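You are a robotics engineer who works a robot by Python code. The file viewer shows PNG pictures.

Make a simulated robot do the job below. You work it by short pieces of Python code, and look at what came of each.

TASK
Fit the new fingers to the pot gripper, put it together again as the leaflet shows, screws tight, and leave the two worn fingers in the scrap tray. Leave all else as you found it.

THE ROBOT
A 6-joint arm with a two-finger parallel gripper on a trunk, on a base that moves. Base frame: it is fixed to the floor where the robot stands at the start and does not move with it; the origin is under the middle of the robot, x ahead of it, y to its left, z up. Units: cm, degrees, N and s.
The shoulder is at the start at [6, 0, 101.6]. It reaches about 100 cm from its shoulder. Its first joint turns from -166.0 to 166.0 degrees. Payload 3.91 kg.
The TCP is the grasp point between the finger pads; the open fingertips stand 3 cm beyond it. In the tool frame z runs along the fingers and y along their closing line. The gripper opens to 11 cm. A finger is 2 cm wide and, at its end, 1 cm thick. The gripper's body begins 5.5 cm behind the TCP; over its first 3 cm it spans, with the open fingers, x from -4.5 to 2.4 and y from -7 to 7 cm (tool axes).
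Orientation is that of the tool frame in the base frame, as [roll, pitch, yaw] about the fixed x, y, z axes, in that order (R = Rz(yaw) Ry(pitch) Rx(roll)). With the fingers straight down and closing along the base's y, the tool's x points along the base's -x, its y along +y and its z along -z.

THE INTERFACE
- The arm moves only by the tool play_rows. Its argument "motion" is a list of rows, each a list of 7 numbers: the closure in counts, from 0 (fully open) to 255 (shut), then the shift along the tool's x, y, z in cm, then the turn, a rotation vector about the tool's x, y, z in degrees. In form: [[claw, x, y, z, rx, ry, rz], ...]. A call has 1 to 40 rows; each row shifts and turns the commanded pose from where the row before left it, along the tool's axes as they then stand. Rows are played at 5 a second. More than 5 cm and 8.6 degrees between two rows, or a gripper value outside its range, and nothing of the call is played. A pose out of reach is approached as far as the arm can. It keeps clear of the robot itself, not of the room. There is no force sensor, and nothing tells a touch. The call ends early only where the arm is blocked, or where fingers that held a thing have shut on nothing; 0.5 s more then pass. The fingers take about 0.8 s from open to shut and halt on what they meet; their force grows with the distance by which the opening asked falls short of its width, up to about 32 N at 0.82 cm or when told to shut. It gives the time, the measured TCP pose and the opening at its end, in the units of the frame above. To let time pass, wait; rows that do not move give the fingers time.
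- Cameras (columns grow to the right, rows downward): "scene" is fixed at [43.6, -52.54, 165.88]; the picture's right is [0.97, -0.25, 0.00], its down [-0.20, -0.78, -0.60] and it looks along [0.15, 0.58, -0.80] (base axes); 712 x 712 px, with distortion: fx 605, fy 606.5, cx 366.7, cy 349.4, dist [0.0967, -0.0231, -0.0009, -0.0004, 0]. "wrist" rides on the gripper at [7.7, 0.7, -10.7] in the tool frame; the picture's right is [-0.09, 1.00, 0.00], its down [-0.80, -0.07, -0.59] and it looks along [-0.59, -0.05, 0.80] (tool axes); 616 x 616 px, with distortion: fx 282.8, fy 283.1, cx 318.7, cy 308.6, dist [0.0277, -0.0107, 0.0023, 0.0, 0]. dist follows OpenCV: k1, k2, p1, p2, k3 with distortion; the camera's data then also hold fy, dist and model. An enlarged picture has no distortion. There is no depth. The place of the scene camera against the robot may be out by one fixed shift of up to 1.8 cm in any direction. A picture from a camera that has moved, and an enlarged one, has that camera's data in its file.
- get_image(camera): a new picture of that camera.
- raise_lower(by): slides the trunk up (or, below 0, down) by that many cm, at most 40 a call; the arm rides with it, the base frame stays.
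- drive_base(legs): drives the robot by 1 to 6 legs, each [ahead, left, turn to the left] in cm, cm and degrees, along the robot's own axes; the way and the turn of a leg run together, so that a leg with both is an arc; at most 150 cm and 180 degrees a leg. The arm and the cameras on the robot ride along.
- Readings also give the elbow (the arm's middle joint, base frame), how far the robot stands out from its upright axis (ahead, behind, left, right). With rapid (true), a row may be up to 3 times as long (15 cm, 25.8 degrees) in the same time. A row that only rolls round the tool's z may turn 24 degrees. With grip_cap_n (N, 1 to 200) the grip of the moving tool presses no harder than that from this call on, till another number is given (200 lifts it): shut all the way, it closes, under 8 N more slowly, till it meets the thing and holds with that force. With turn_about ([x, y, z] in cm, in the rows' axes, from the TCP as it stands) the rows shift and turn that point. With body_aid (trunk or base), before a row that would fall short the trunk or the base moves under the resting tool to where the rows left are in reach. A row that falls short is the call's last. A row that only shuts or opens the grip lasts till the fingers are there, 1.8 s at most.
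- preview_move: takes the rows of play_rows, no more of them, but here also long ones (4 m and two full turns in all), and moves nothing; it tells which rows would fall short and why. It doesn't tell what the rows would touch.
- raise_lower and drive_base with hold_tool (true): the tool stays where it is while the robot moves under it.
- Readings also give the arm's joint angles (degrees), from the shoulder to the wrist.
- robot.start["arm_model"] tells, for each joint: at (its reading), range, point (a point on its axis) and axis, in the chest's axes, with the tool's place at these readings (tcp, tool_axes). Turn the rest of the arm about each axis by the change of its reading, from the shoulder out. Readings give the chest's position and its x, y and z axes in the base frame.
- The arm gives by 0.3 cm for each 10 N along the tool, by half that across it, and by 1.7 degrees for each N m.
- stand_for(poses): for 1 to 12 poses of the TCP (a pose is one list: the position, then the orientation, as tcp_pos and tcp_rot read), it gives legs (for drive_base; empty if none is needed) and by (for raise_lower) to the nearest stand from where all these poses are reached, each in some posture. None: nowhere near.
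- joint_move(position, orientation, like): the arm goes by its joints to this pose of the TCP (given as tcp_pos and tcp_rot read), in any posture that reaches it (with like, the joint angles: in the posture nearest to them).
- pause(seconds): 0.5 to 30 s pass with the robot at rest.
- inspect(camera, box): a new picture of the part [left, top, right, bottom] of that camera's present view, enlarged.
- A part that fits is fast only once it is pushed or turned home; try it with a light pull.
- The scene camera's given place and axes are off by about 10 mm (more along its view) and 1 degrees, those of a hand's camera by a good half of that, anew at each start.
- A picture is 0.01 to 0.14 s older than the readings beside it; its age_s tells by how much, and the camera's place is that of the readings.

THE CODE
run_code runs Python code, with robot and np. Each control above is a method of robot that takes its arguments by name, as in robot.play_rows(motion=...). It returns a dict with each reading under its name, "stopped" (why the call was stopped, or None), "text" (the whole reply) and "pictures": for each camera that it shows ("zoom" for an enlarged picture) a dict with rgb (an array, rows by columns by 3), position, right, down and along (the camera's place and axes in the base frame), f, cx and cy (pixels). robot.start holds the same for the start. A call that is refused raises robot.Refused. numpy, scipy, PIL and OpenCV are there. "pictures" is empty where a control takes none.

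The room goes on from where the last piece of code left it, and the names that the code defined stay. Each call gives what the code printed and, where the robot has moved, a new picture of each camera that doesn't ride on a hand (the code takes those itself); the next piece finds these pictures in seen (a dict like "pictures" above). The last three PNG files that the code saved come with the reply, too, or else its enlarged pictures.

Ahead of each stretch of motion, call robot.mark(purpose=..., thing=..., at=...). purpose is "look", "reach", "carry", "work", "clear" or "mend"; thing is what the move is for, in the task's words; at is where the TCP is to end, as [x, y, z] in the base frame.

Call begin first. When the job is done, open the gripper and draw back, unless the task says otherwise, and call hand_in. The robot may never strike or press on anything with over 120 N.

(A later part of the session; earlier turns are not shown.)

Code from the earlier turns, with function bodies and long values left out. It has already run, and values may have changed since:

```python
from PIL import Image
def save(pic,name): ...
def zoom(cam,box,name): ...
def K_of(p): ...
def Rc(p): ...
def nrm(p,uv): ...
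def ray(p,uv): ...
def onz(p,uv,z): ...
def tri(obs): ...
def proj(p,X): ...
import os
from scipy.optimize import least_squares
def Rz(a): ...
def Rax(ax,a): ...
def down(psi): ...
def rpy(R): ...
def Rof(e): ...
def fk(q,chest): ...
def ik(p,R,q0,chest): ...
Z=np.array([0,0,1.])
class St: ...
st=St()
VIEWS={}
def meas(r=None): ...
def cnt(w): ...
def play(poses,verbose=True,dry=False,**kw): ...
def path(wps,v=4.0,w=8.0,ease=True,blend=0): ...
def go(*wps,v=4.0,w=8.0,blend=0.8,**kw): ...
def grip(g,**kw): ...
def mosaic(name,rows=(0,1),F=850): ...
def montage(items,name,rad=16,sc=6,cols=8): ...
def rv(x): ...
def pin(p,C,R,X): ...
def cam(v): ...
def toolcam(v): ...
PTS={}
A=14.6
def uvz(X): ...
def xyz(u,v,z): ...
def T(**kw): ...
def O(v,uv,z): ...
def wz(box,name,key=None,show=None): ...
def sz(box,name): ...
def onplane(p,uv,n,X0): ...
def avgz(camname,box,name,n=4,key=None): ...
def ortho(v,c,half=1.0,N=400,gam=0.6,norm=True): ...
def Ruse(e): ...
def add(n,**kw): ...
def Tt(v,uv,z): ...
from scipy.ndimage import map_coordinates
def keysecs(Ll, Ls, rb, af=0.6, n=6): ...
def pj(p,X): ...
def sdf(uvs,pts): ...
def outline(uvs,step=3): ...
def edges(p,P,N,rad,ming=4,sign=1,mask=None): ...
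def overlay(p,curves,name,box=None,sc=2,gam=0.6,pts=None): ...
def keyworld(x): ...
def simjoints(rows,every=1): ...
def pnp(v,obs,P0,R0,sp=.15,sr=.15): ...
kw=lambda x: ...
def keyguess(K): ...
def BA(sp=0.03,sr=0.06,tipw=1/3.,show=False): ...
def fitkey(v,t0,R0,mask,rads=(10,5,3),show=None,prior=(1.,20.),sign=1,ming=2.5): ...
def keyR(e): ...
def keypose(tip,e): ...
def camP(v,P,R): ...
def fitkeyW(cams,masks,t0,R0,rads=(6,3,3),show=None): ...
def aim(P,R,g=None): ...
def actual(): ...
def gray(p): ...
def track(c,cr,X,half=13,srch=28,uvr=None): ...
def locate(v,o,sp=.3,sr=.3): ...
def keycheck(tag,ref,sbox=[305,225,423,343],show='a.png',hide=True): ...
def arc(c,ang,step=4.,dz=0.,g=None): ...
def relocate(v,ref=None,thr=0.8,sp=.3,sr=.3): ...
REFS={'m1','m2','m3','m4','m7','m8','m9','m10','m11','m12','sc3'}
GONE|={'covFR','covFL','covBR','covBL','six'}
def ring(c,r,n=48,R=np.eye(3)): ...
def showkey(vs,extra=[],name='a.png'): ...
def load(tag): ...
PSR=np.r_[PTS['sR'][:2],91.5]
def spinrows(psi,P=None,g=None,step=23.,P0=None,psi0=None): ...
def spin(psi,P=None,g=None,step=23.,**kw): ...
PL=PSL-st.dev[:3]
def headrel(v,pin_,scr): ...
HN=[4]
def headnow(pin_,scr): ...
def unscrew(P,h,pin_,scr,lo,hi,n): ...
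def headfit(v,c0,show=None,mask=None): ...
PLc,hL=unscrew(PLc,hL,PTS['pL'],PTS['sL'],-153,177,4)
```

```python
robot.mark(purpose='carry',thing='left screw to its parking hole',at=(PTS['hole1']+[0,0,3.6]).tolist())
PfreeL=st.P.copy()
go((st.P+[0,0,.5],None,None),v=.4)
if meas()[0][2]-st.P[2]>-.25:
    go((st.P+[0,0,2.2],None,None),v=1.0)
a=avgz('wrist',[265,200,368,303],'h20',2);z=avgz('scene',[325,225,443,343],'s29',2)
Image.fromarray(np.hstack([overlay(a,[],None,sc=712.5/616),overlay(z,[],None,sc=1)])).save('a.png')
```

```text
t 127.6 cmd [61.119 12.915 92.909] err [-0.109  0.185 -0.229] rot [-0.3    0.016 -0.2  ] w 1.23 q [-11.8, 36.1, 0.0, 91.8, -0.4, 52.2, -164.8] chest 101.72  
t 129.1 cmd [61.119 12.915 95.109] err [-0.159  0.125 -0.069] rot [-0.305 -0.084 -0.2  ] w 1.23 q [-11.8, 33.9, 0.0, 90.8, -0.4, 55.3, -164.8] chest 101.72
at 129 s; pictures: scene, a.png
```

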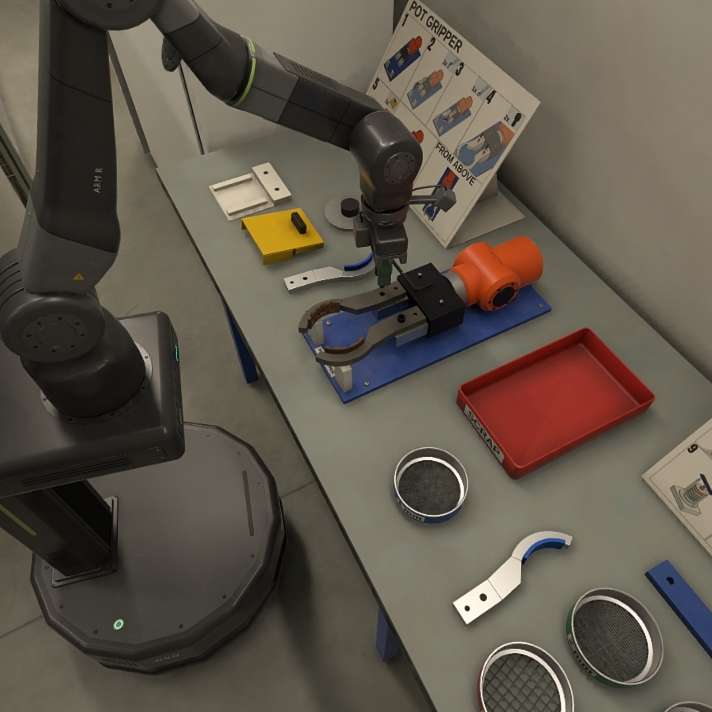

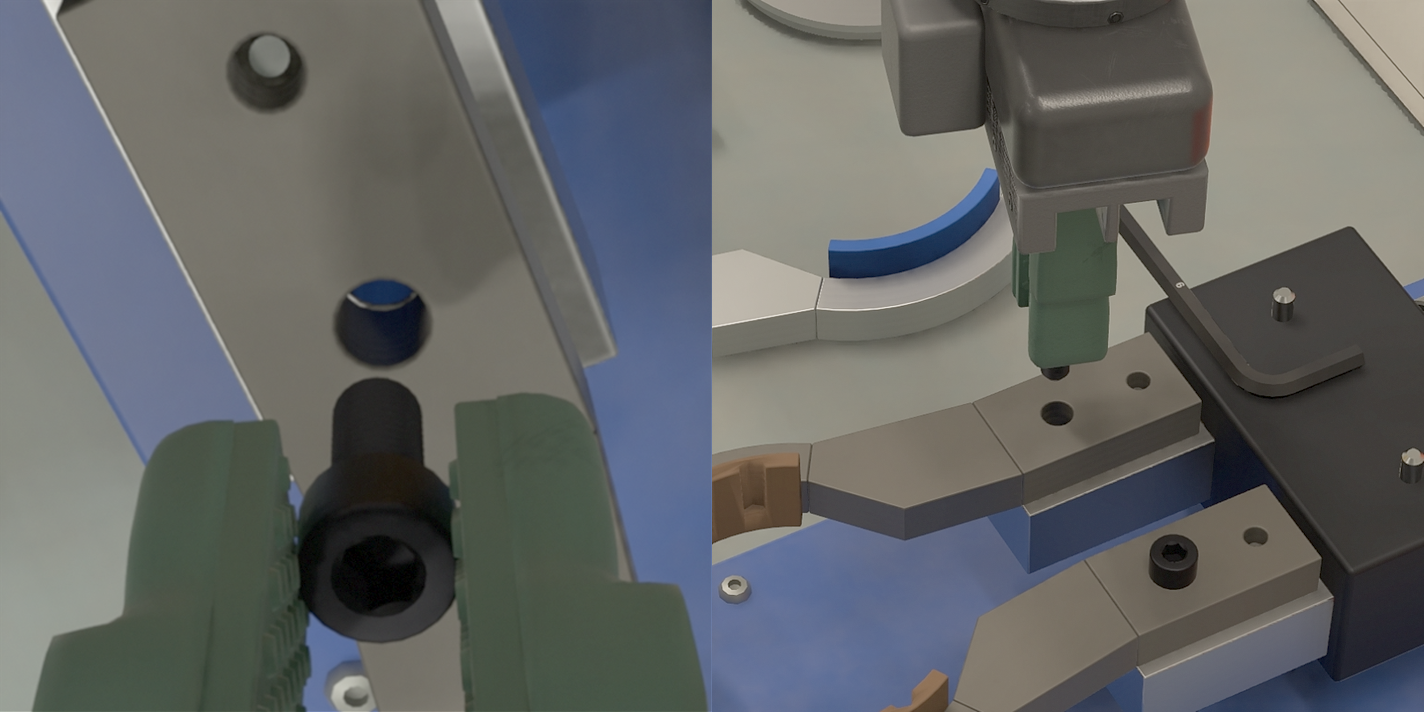

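```python
H1=PTS['hole1'].copy();H2=PTS['hole2'].copy();print(uvz(H1),uvz(H2))
go((xyz(62,3,96),down(166),None),(xyz(60.3,38,92),down(96),None),(H1+[0,0,7.5],down(88),None),(H1+[0,0,5.9],None,None));st.psi=88
m=mosaic('m28');st.dev=np.zeros(6);relocate('m28')
a=avgz('wrist',[265,200,368,303],'h21',2,key='m28');z=avgz('scene',[205,110,323,228],'s30',2)
def screwsecs(): 
    return np.array([ring([0,0,0],.62,24),ring([0,0,-.04],.65,24),ring([0,0,-.8],.65,24),ring([0,0,-.801],.395,24),ring([0,0,-.8-SLEN+.08],.395,24),ring([0,0,-.8-SLEN],.32,24)])
SLEN=2.0
def fitscrew(cams,top,rads=(8,4,3),show='a.png',masks=None,prior=(.15,3.),extra=[]):
    SS=screwsecs();x=np.zeros(5);m=lambda x:SS@rv(np.r_[x[3:5],0]).T+top+x[:3];masks=masks or [None]*len(cams)
    for rad in rads:
        E=[edges(c,*outline(pj(c,m(x)),1.5),rad,mask=mk,ming=2.5) for c,mk in zip(cams,masks)]
        s=least_squares(lambda x:np.r_[np.concatenate([sdf(pj(c,m(x)),e) for c,e in zip(cams,E) if len(e)]),x[:3]/prior[0],x[3:]/prior[1]],x,loss='soft_l1',f_scale=.3);x=s.x
    ax=rv(np.r_[x[3:5],0])[:,2];t=top+x[:3];tip=t-ax*(.8+SLEN)
    print('screw rms',np.sqrt(np.mean(s.fun**2)).round(2),[len(e) for e in E],'top',uvz(t),'tip',uvz(tip),'tilt',x[3:5])
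    if show: Image.fromarray(np.hstack([overlay(c,[(outline(pj(c,m(x)),2)[0],(255,0,0))]+[(pj(c,e),(0,255,0)) for e in extra],None,box=list(np.r_[pj(c,t-ax*1.6).round()-h,pj(c,t-ax*1.6).round()+h]),sc=450/h) for c in cams for h in[200 if 'P' in c else 90]])).save(show)
    return t,ax
Pa,Ra=actual()
t,ax=fitscrew([cam('h21'),cam('s30')],Pa+Ra@[0,0,2.2],extra=[ring(H1,.45)])
print(Ra.T@(t-Pa))
```

```text
[59.96  44.025 81.588] [60.003 38.077 81.545]
t 133.0 cmd [46.927 57.717 87.488] err [-0.047  0.203 -0.348] rot [-0.3   0.01  0.1 ] w 1.23 q [-61.9, 51.8, 0.0, 72.5, -0.1, 55.9, -26.1] chest 101.52  
  dropped [('hole2', np.float64(32.3))]
locate m28 4 pts rms 1.16 dev [ 0.059  0.155 -0.355 -0.066 -0.053  0.217]
screw rms 0.71 [572, 168] top [60.106 44.257 84.986] tip [60.12  44.278 82.186] tilt [ 0.504 -0.177]
[-0.109 -0.018  2.146]
at 133 s; pictures: scene, m28.png, a.png
```

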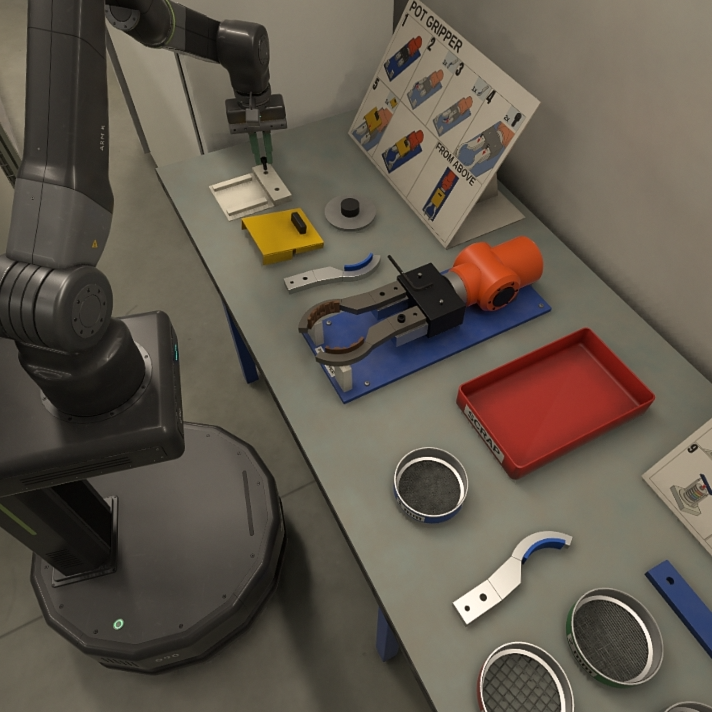

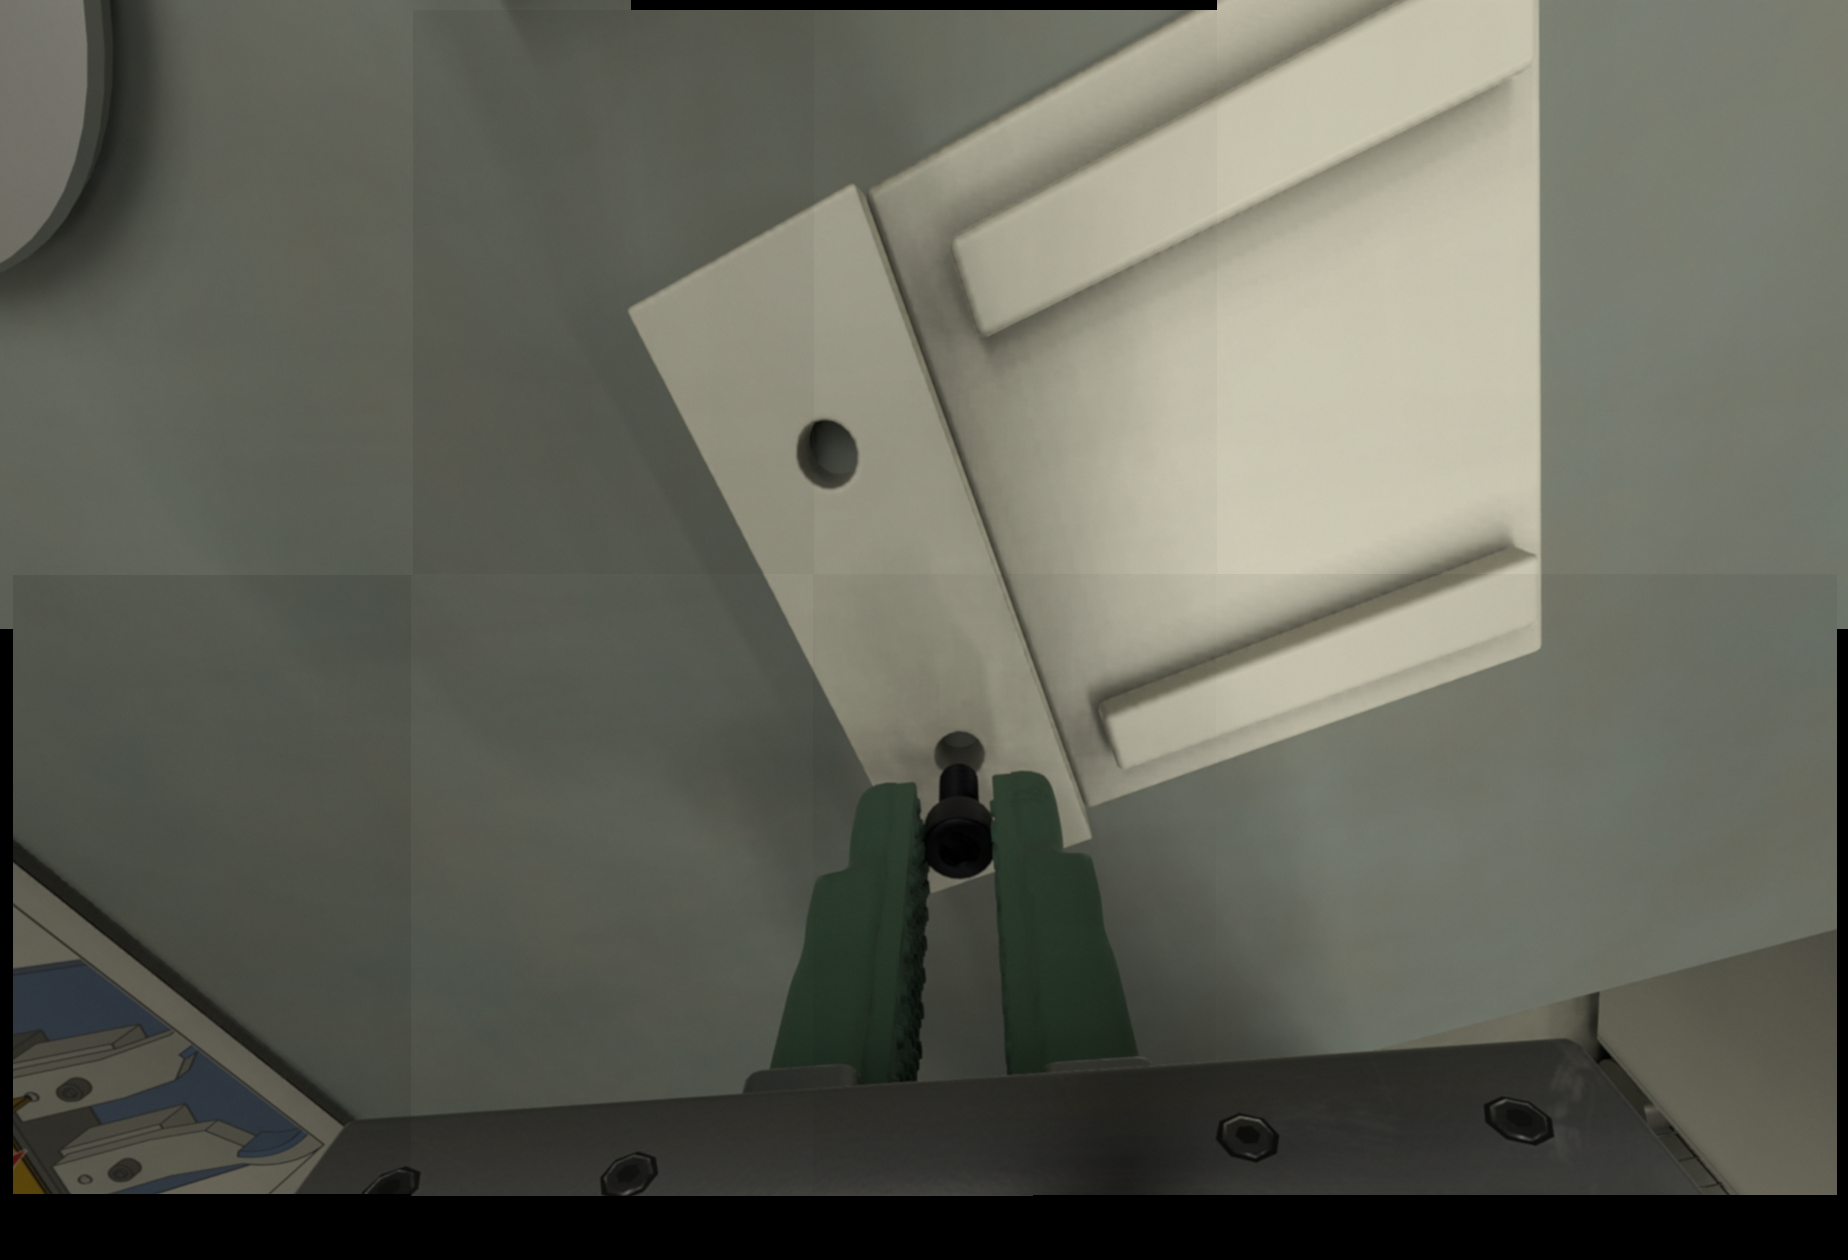

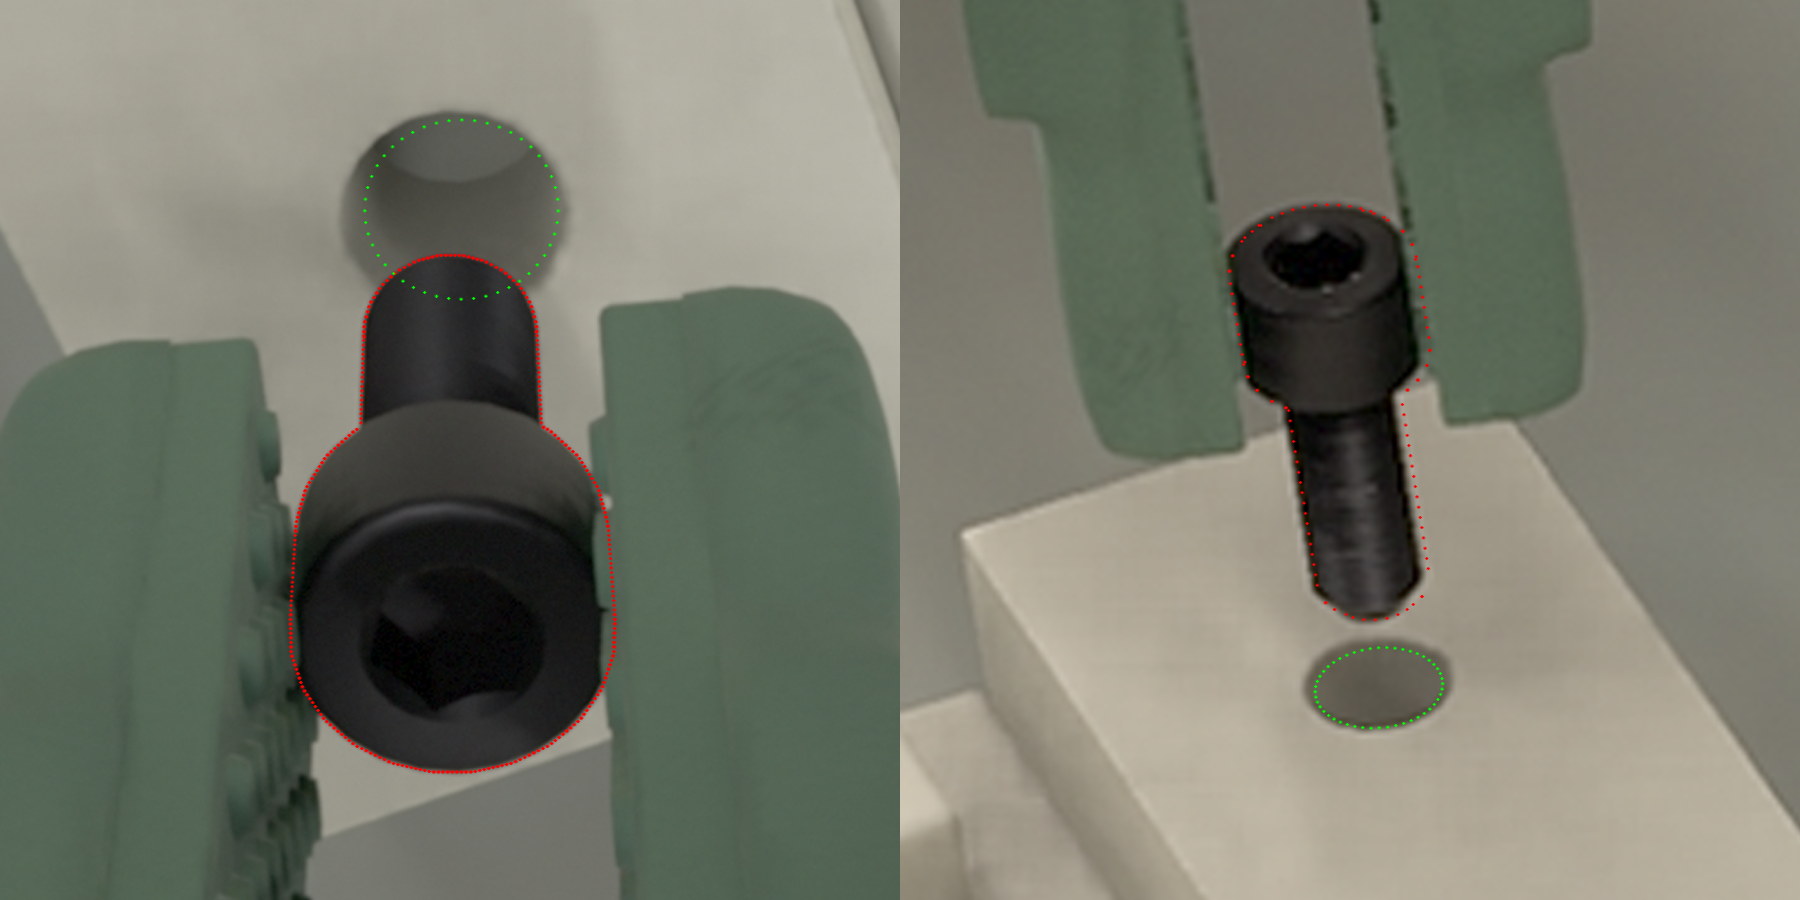

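```python
locate('m28',dict(hole2=(827.5,454),hole1=(959.5,755),hb1=(628,311),hb2=(854,183),hb3=(1092,838),rib2=(987,336),leafc=(324,1144)));REFS.add('m28')
Pa,Ra=actual();t,ax=fitscrew([cam('h21'),cam('s30')],Pa+Ra@[0,0,2.2],extra=[ring(H1,.52)],show=None)
tip=t-ax*2.8;d=H1-tip;print(uvz(d));DEVH=st.dev.copy()
assert np.linalg.norm(d[:2])<.4
PH1=st.P+[d[0],d[1],80.14-tip[2]]
play([(st.P+[d[0],d[1],-.2],st.R,255)]+[(np.r_[PH1[:2],st.P[2]-.2+(PH1[2]-st.P[2]+.2)*k],st.R,255) for k in(.1,.3,.55,.78,.93,1)])
a=avgz('wrist',[265,200,368,303],'h22',1);z=avgz('scene',[205,110,323,228],'s31',1)
Image.fromarray(np.hstack([overlay(a,[],None,sc=712.5/616),overlay(z,[],None,sc=1)])).save('a.png')
```

```text
locate m28 7 pts rms 2.06 dev [ 0.031  0.143 -0.344 -0.175 -0.181  0.114]
screw rms 0.57 [567, 171] top [60.079 44.244 85.004] tip [60.098 44.26  82.204] tilt [ 0.421 -0.299]
[-0.138 -0.235 -0.616]
t 135.5 cmd [46.853 57.455 85.424] err [-0.193  0.185 -0.154] rot [-0.3   0.01  0.1 ] w 1.23 q [-61.8, 53.2, 0.0, 73.5, -0.1, 53.4, -26.1] chest 101.52
at 136 s; pictures: scene, a.png
```

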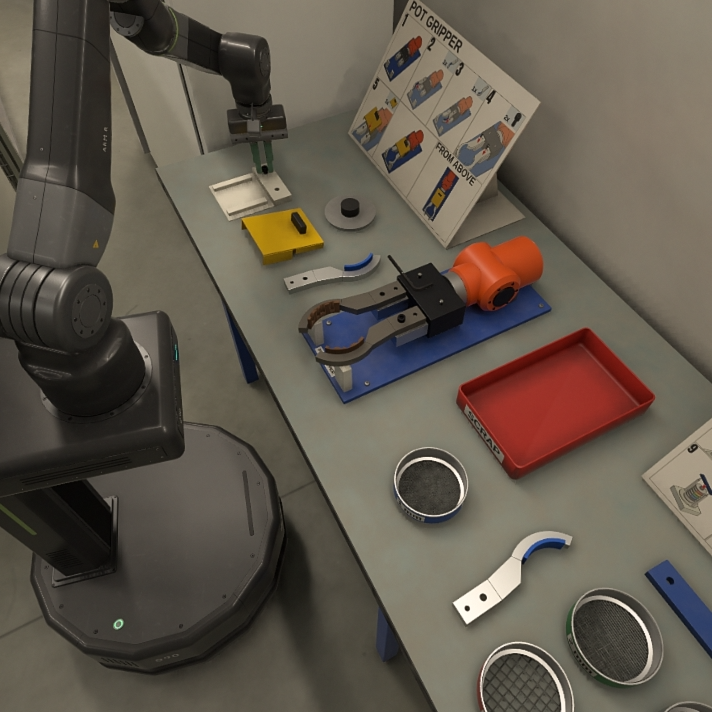

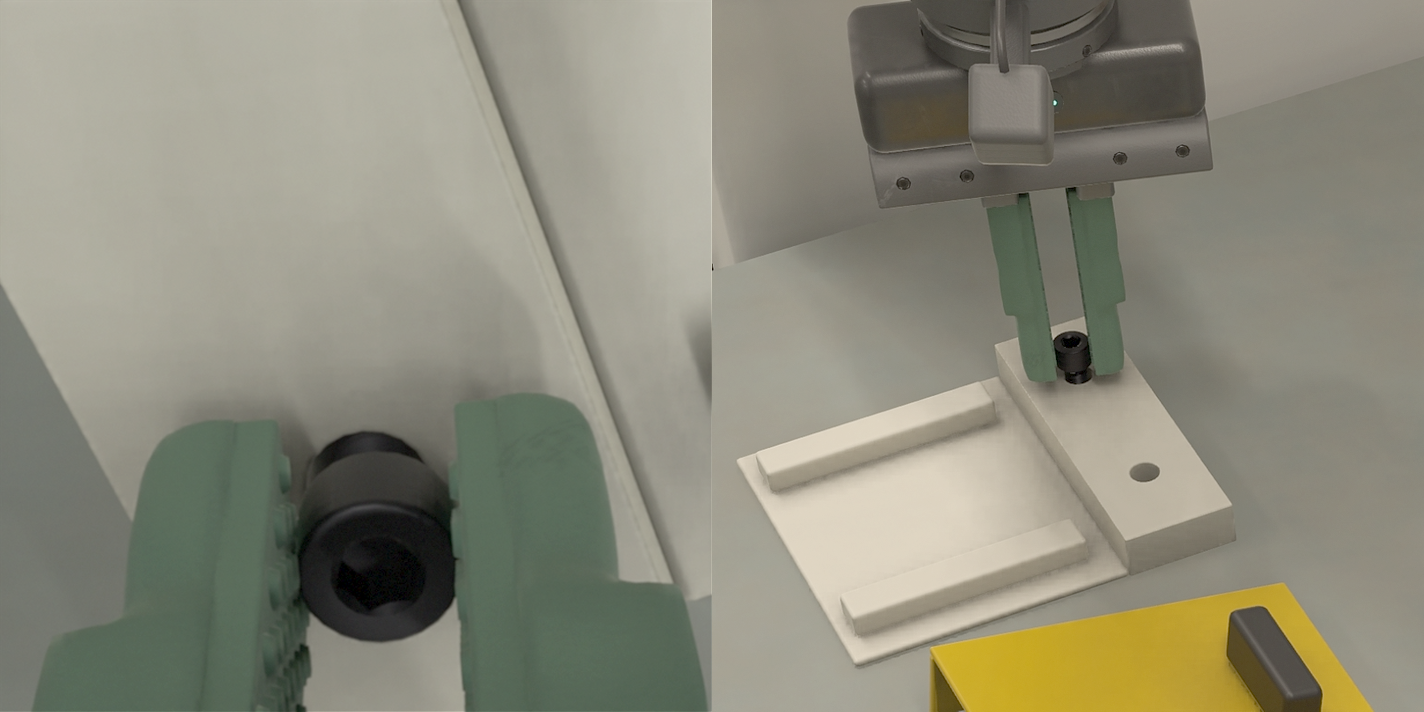

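```python
robot.mark(purpose='clear',thing='left screw',at=(PH1+[0,0,3]).tolist())
grip(cnt(2.2))
robot.mark(purpose='reach',thing='right screw',at=PSR.tolist())
rows=path([(PH1+[0,0,4],down(84),None),(xyz(60.3,38,93),down(55),None),(xyz(61.3,16,96),down(-40),None),(xyz(62.3,-6,96.5),down(-135),None),(PSR+[0,-.08,3.3],down(-155),None),(PSR+[0,-.08,1.6],down(-164),None)],v=4,w=18,blend=.7)
play(rows,rapid=True);st.psi=-164
m=mosaic('m29');st.dev=np.array([0,.08,.05,0,0,0]);relocate('m29')
```

```text
t 136.5 cmd [46.853 57.455 85.424] err [-0.093  0.105 -0.314] rot [-0.4    0.014  0.   ] w 2.22 q [-61.8, 53.3, 0.0, 73.5, -0.1, 53.4, -26.1] chest 101.52  
t 141.4 cmd [62.742  6.753 93.1  ] err [-0.122  0.247 -0.05 ] rot [-0.096 -0.028  0.1  ] w 2.22 q [-4.0, 37.3, 0.0, 88.8, -0.1, 53.8, 168.0] chest 101.71  
  dropped [('pL', np.float64(4.0)), ('cpR', np.float64(4.0)), ('Re1', np.float64(24.4))]
locate m29 12 pts rms 0.49 dev [ 0.084  0.16  -0.033  0.052  0.246  0.116]
at 141 s; pictures: scene, m29.png
```

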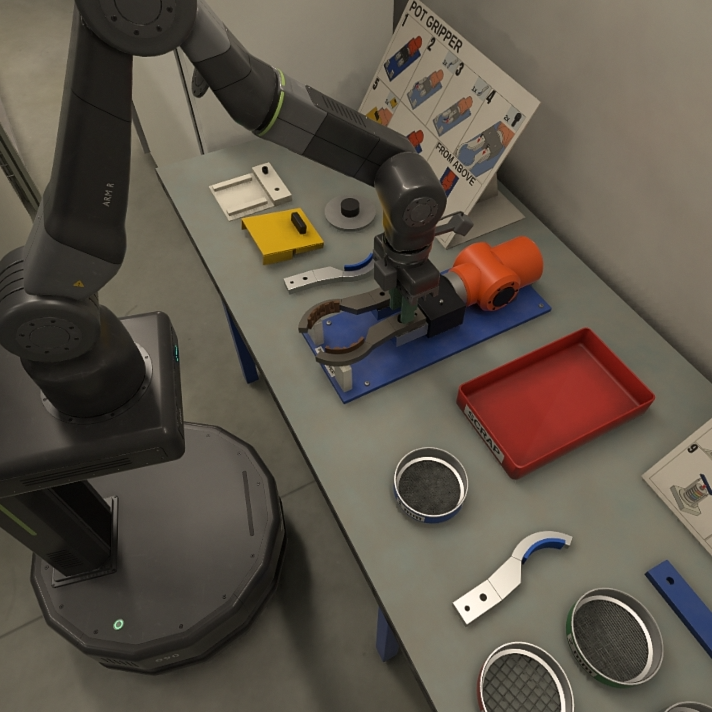

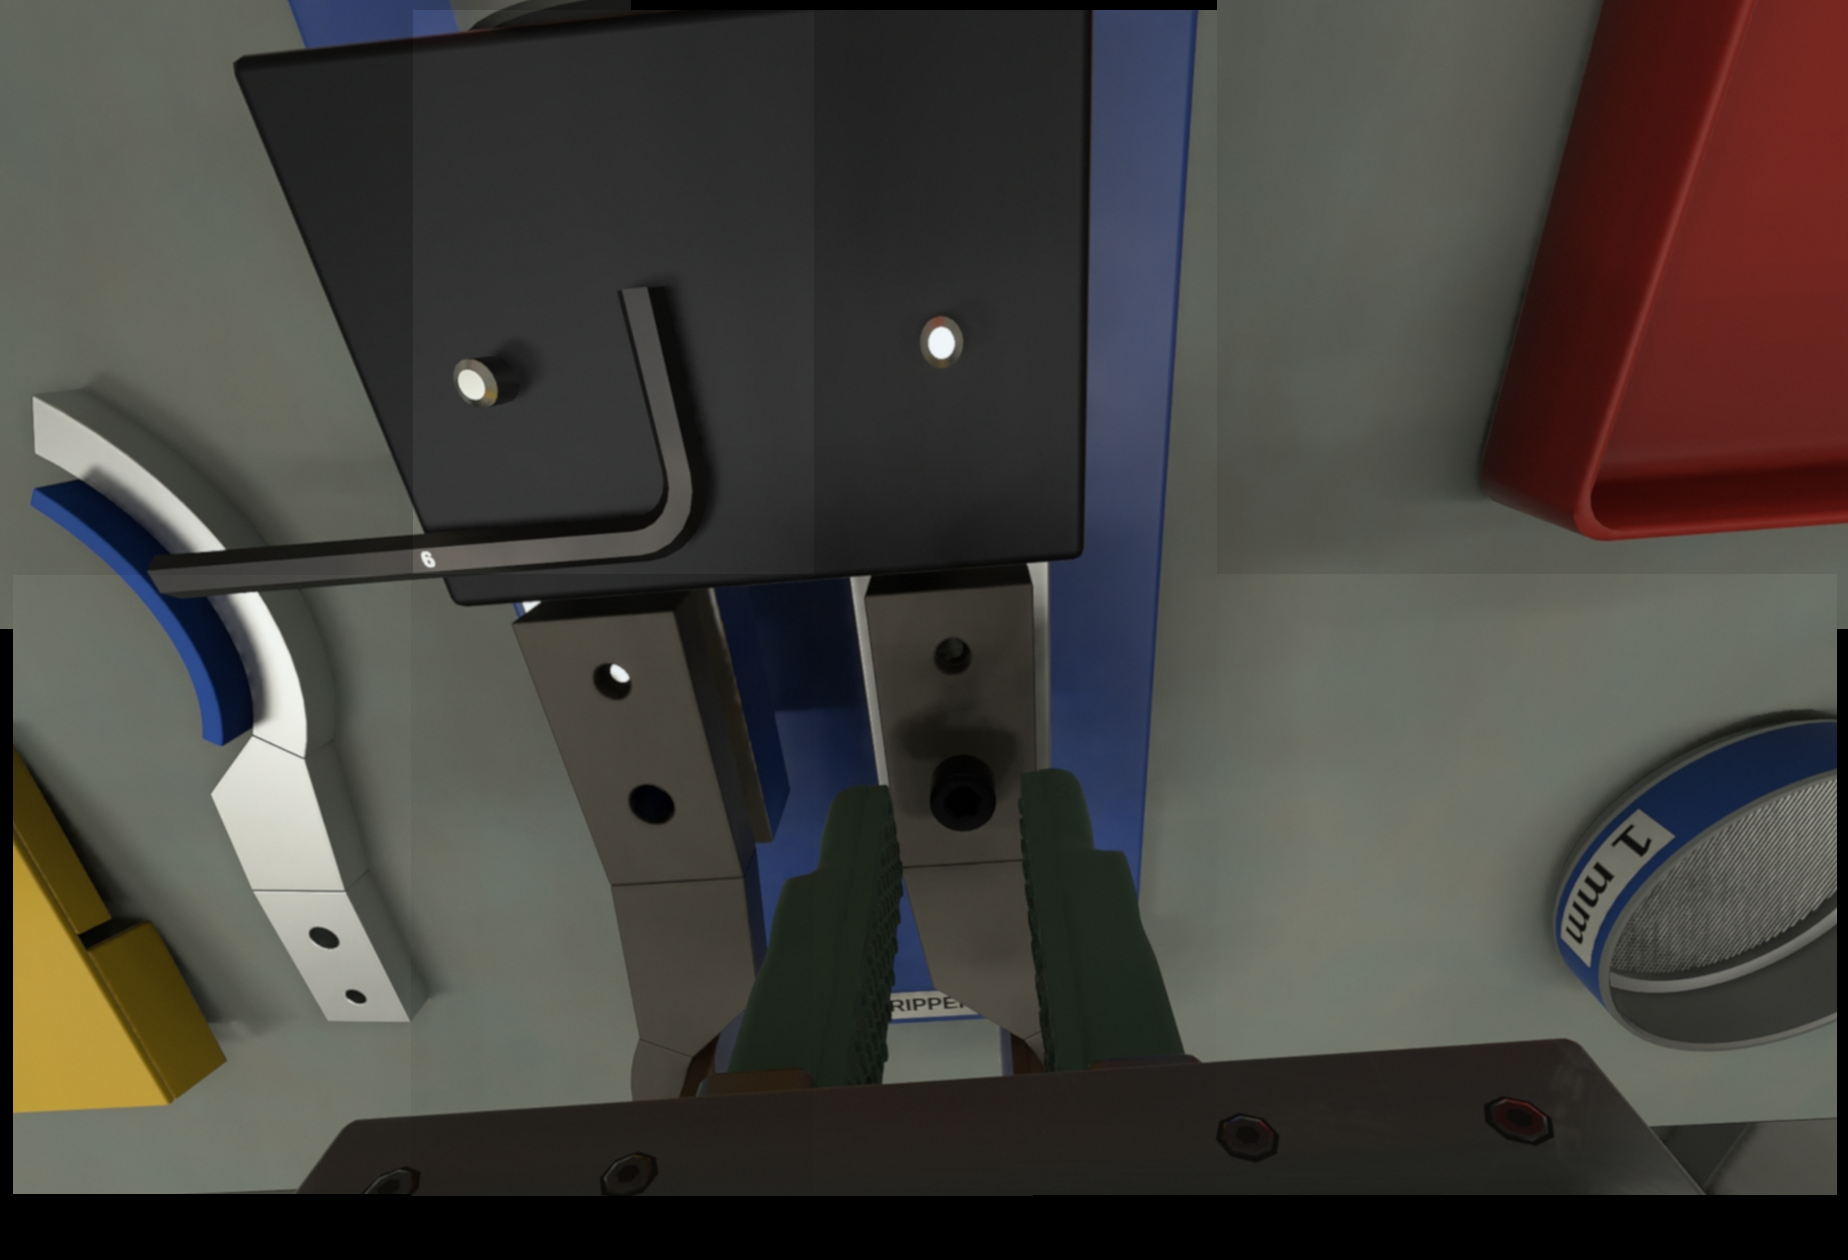

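```python
REFS.add('m29')
PR=PSR-np.array([.06,.15,0]);go((PR,None,None),v=.9)
robot.mark(purpose='work',thing='right screw: spin it out',at=(PR+[0,0,1]).tolist())
P=PR.copy();h0,v=headnow(PTS['pR'],PTS['sR']);print(h0);ims=[overlay(VIEWS[v],[],None,sc=.5)]
for i in range(5):
    grip(255,verbose=False);P=P+[0,0,.117];spin(172,P)
    if st.r['stopped']: break
    grip(cnt(2.0),verbose=False);spin(-164,P,verbose=False)
    h,v=headnow(PTS['pR'],PTS['sR']);print(i,h,round(h-h0,2));ims.append(overlay(VIEWS[v],[],None,sc=.5))
    if h-h0<.117*(i+1)-.15: break
Image.fromarray(np.hstack(ims)).save('a.png')
```

```text
t 142.6 cmd [62.682  6.683 91.5  ] err [-0.222  0.137 -0.09 ] rot [-0.096 -0.028  0.1  ] w 2.22 q [-3.9, 38.8, 0.0, 89.7, -0.1, 51.5, 167.9] chest 101.71  
89.281
t 147.8 cmd [62.682  6.683 91.617] err [-0.252  0.157 -0.037] rot [ 0.014  0.099 -0.   ] w 1.19 q [-3.8, 38.7, 0.0, 89.5, 0.2, 51.9, -168.3] chest 101.71  
0 89.361 0.08
t 157.6 cmd [62.682  6.683 91.734] err [-0.082  0.247  0.056] rot [ 0.198 -0.028 -0.1  ] w 1.17 q [-3.8, 38.5, 0.0, 89.4, 0.1, 52.0, -168.2] chest 101.71  
1 89.481 0.2
t 167.0 cmd [62.682  6.683 91.851] err [-0.082  0.267 -0.101] rot [-0.099  0.014  0.2  ] w 1.2 q [-4.0, 38.4, 0.0, 89.5, -0.2, 52.1, -168.1] chest 101.71  
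2 89.591 0.31
t 176.1 cmd [62.682  6.683 91.968] err [0.048 0.127 0.022] rot [ 0.085 -0.113  0.1  ] w 1.2 q [-3.9, 38.2, 0.0, 89.5, -0.1, 52.0, -168.2] chest 101.71  
3 89.671 0.39
t 185.6 cmd [62.682  6.683 92.085] err [-0.192  0.167 -0.045] rot [ 0.  -0.  -0.1] w 1.21 q [-3.9, 38.2, 0.0, 89.3, 0.0, 52.5, -168.0] chest 101.71  
4 89.761 0.48
at 191 s; pictures: scene, a.png
```

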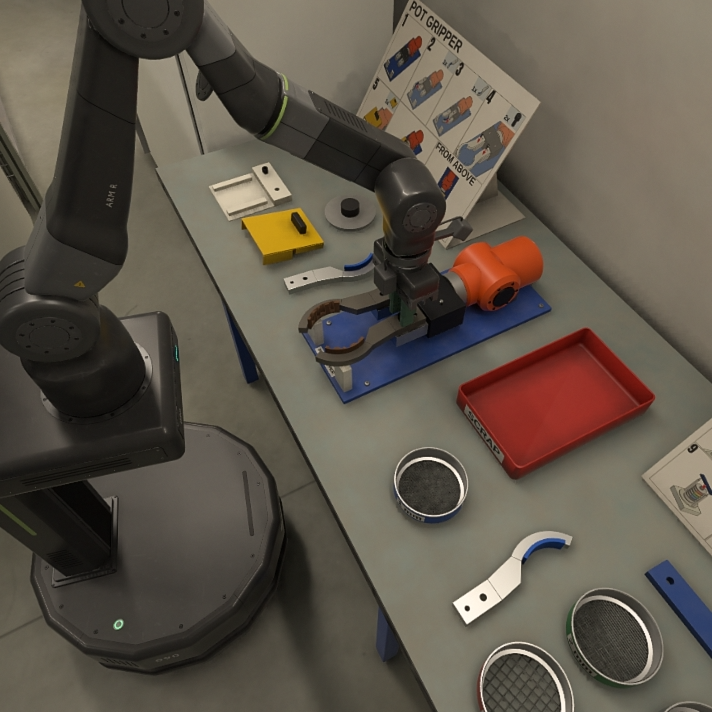

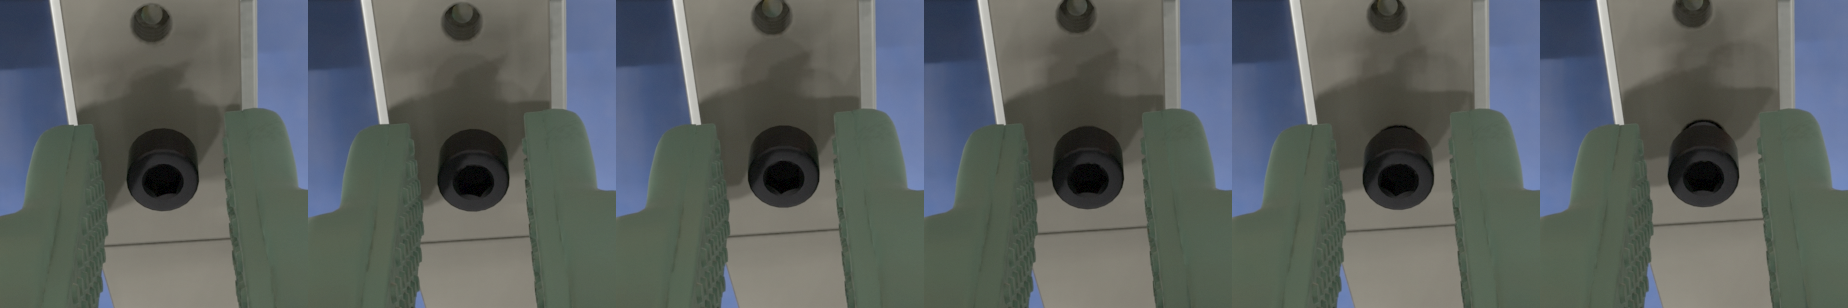

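```python
def headnow(pin_,scr):
    HN[0]+=1;v='hh%d'%HN[0];avgz('wrist',[265,205,368,308],v,2);return headrel(v,pin_,scr)[0],v
h,v0=headnow(PTS['pR'],PTS['sR']);print(h)
grip(255,verbose=False);spin(172,P+[0,0,.4])
h2,v=headnow(PTS['pR'],PTS['sR']);print(h2,h2-h)
Image.fromarray(np.hstack([overlay(VIEWS[k],[],None,sc=1) for k in(v0,v)])).save('a.png')
```

```text
89.811
t 195.1 cmd [62.682  6.683 92.485] err [-0.222  0.227  0.165] rot [-0.383  0.154  0.3  ] w 1.22 q [-4.1, 37.7, 0.0, 89.1, -0.4, 53.1, -167.9] chest 101.71  
90.321 0.5099999999999909
at 195 s; pictures: scene, a.png
```

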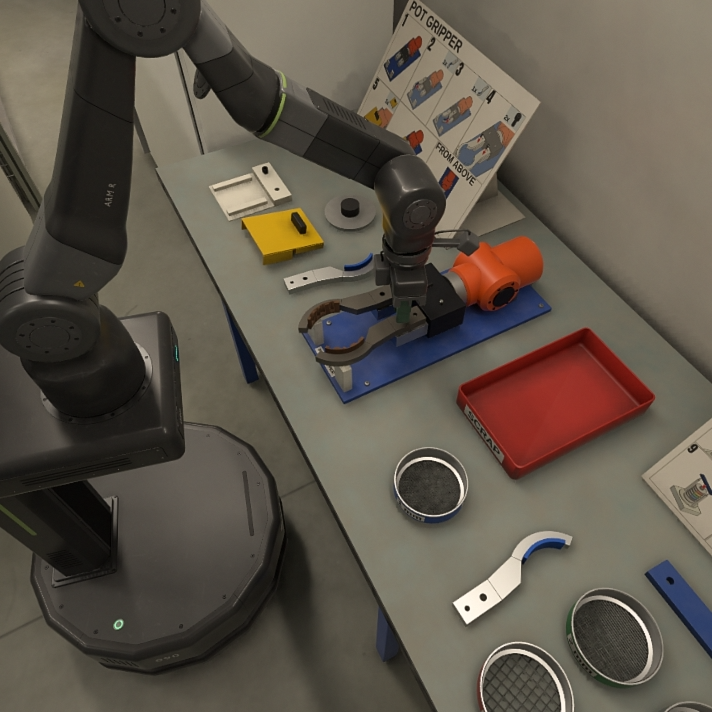

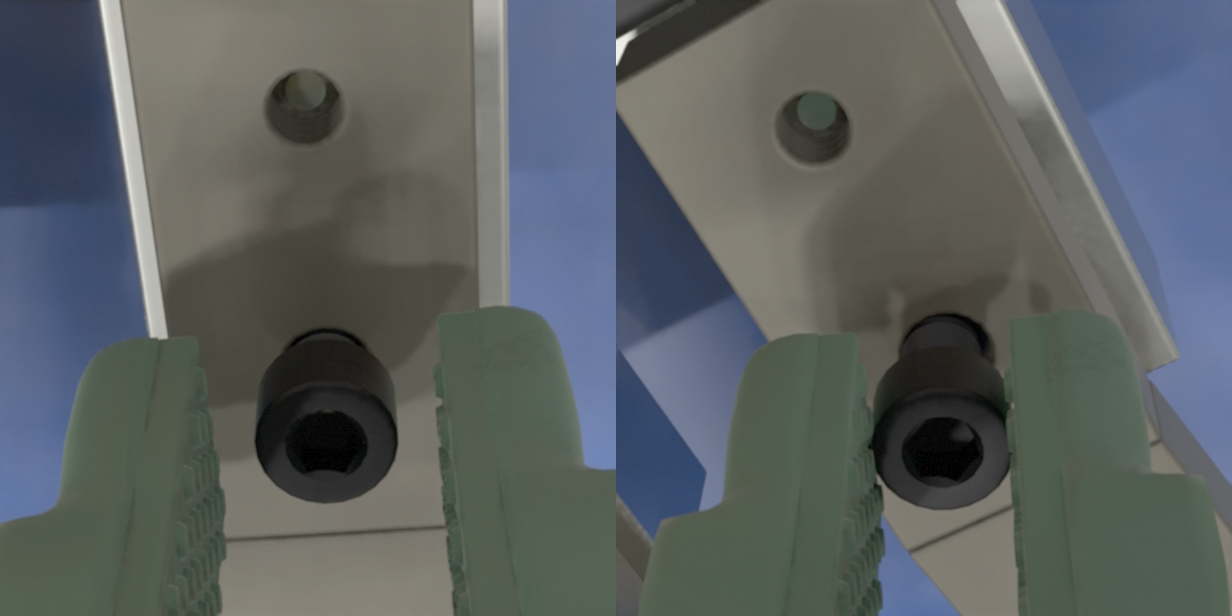

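```python
PfreeR=st.P.copy();PH2=PH1+(H2-H1)
robot.mark(purpose='carry',thing='right screw to its parking hole',at=PH2.tolist())
p=st.P+st.R[:,1]*.05
play([(p+[0,0,h],st.R,255) for h in(.2,.6,1.1,1.7,2.3,2.7)])
z=avgz('scene',[335,245,453,363],'s32',1);overlay(z,[],'b.png',sc=1)
assert abs(meas()[0][2]-st.P[2])<.3 and st.r['gripper_width']>1.1
go((xyz(62,-3,96),down(163),None),(xyz(60.3,33,92),down(96),None),(PH2+[0,0,4],down(88),None),(PH2+[0,0,2.0],None,None));st.psi=88
m=mosaic('m30');st.dev=DEVH.copy();GONE.add('hole1');relocate('m30');os.remove('m30.png')
a=avgz('wrist',[265,200,368,303],'h31',2,key='m30');z=avgz('scene',[205,110,323,228],'s33',2)
Pa,Ra=actual();t,ax=fitscrew([cam('h31'),cam('s33')],Pa+Ra@[0,0,2.2],extra=[ring(H2,.52)]);print(Ra.T@(t-Pa),uvz(H2-(t-2.8*ax)))
```

```text
t 196.7 cmd [62.676  6.633 95.185] err [-0.106  0.147  0.135] rot [-0.396  0.056 -0.   ] w 1.22 q [-4.0, 35.2, 0.0, 87.9, -0.4, 56.9, -167.8] chest 101.71  
t 200.5 cmd [48.393 51.71  87.381] err [-0.153  0.27   0.089] rot [-0.203 -0.093 -0.1  ] w 1.22 q [-57.5, 47.8, 0.0, 80.5, -0.2, 51.7, -30.2] chest 101.63  
  dropped [('rib1', np.float64(5.4))]
locate m30 6 pts rms 1.4 dev [ 0.008  0.253 -0.002 -0.087 -0.268 -0.134]
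screw rms 0.66 [596, 168] top [59.976 38.119 85.051] tip [60.01  38.135 82.251] tilt [ 0.495 -0.594]
[-0.047 -0.016  2.327] [-0.007 -0.058 -0.707]
at 201 s; pictures: scene, b.png, a.png
```

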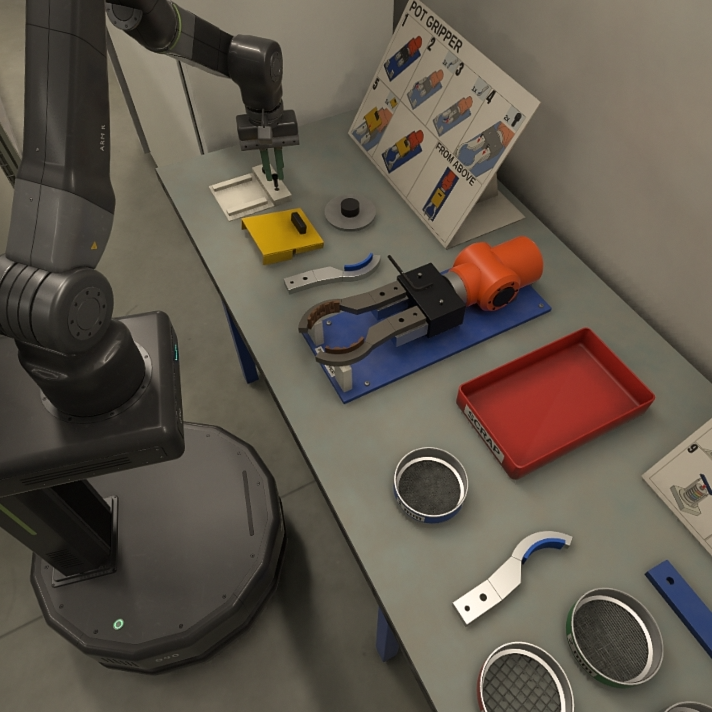

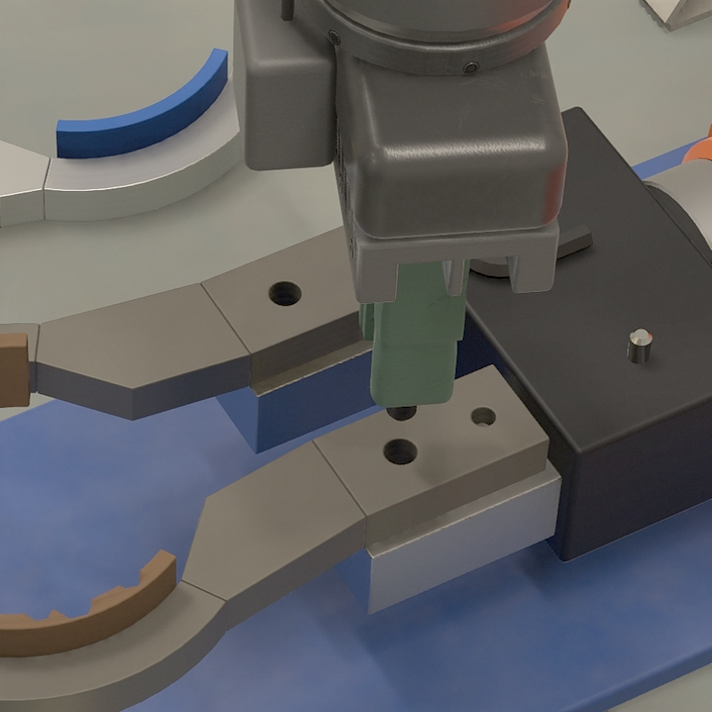

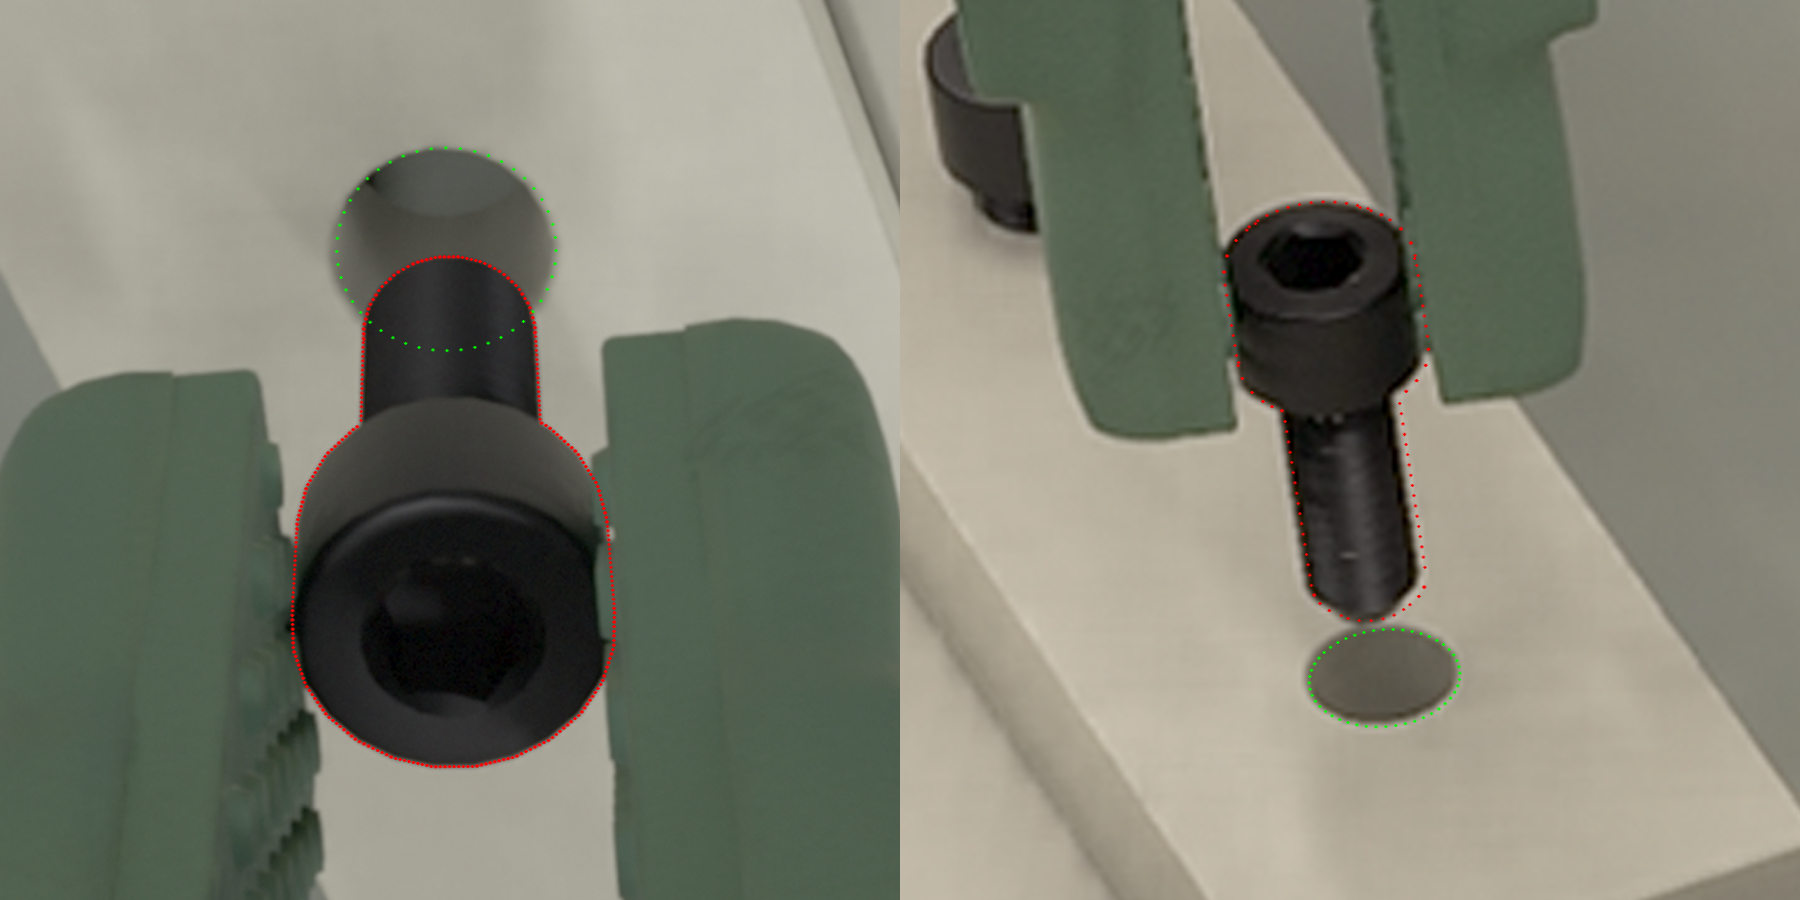

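```python
PH2=st.P+xyz(0,-.04,-1.98);DEVH2=st.dev.copy()
go((PH2,None,None),v=.7)
robot.mark(purpose='clear',thing='right screw',at=(PH2+[0,0,3]).tolist())
grip(cnt(2.2))
GL=xyz(58.7,-2.58,90.12);GR=xyz(58.7,-9.43,90.12)
robot.mark(purpose='reach',thing='worn left finger',at=GL.tolist())
go((PH2+[0,0,3.5],None,None),(xyz(59.8,32,92),down(76),cnt(3)),(xyz(58.8,2,96),down(15),cnt(4.6)),(GL+[0,0,4.2],down(A-8),None),(GL+[0,0,2.5],None,None));st.psi=A-8
m=mosaic('m31');st.dev=np.array([0,.08,.0,0,0,0]);GONE.add('hole2');relocate('m31')
```

```text
t 201.8 cmd [48.404 51.671 85.401] err [-0.184  0.289 -0.071] rot [-0.203 -0.093 -0.1  ] w 1.22 q [-57.4, 49.7, 0.0, 81.0, -0.2, 49.3, -30.3] chest 101.63  
t 202.6 cmd [48.404 51.671 85.401] err [-0.214  0.279 -0.071] rot [-0.3    0.011 -0.1  ] w 2.22 q [-57.5, 49.7, 0.0, 81.0, -0.2, 49.3, -30.3] chest 101.63  
t 206.4 cmd [57.455 12.3   92.62 ] err [-0.165  0.41   0.02 ] rot [-0.287 -0.134 -0.   ] w 4.53 q [-12.0, 32.6, 0.0, 98.5, -0.4, 48.8, 5.7] chest 101.58  
  dropped [('lab2', np.float64(20.1)), ('oRtip', np.float64(13.4)), ('oRelb', np.float64(4.4)), ('oRj', np.float64(25.9)), ('Asmall', np.float64(8.3)), ('Lj1', np.float64(20.1))]
locate m31 13 pts rms 1.35 dev [-0.013  0.225  0.031 -0.292 -0.153  0.187]
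at 206 s; pictures: scene, m31.png
```

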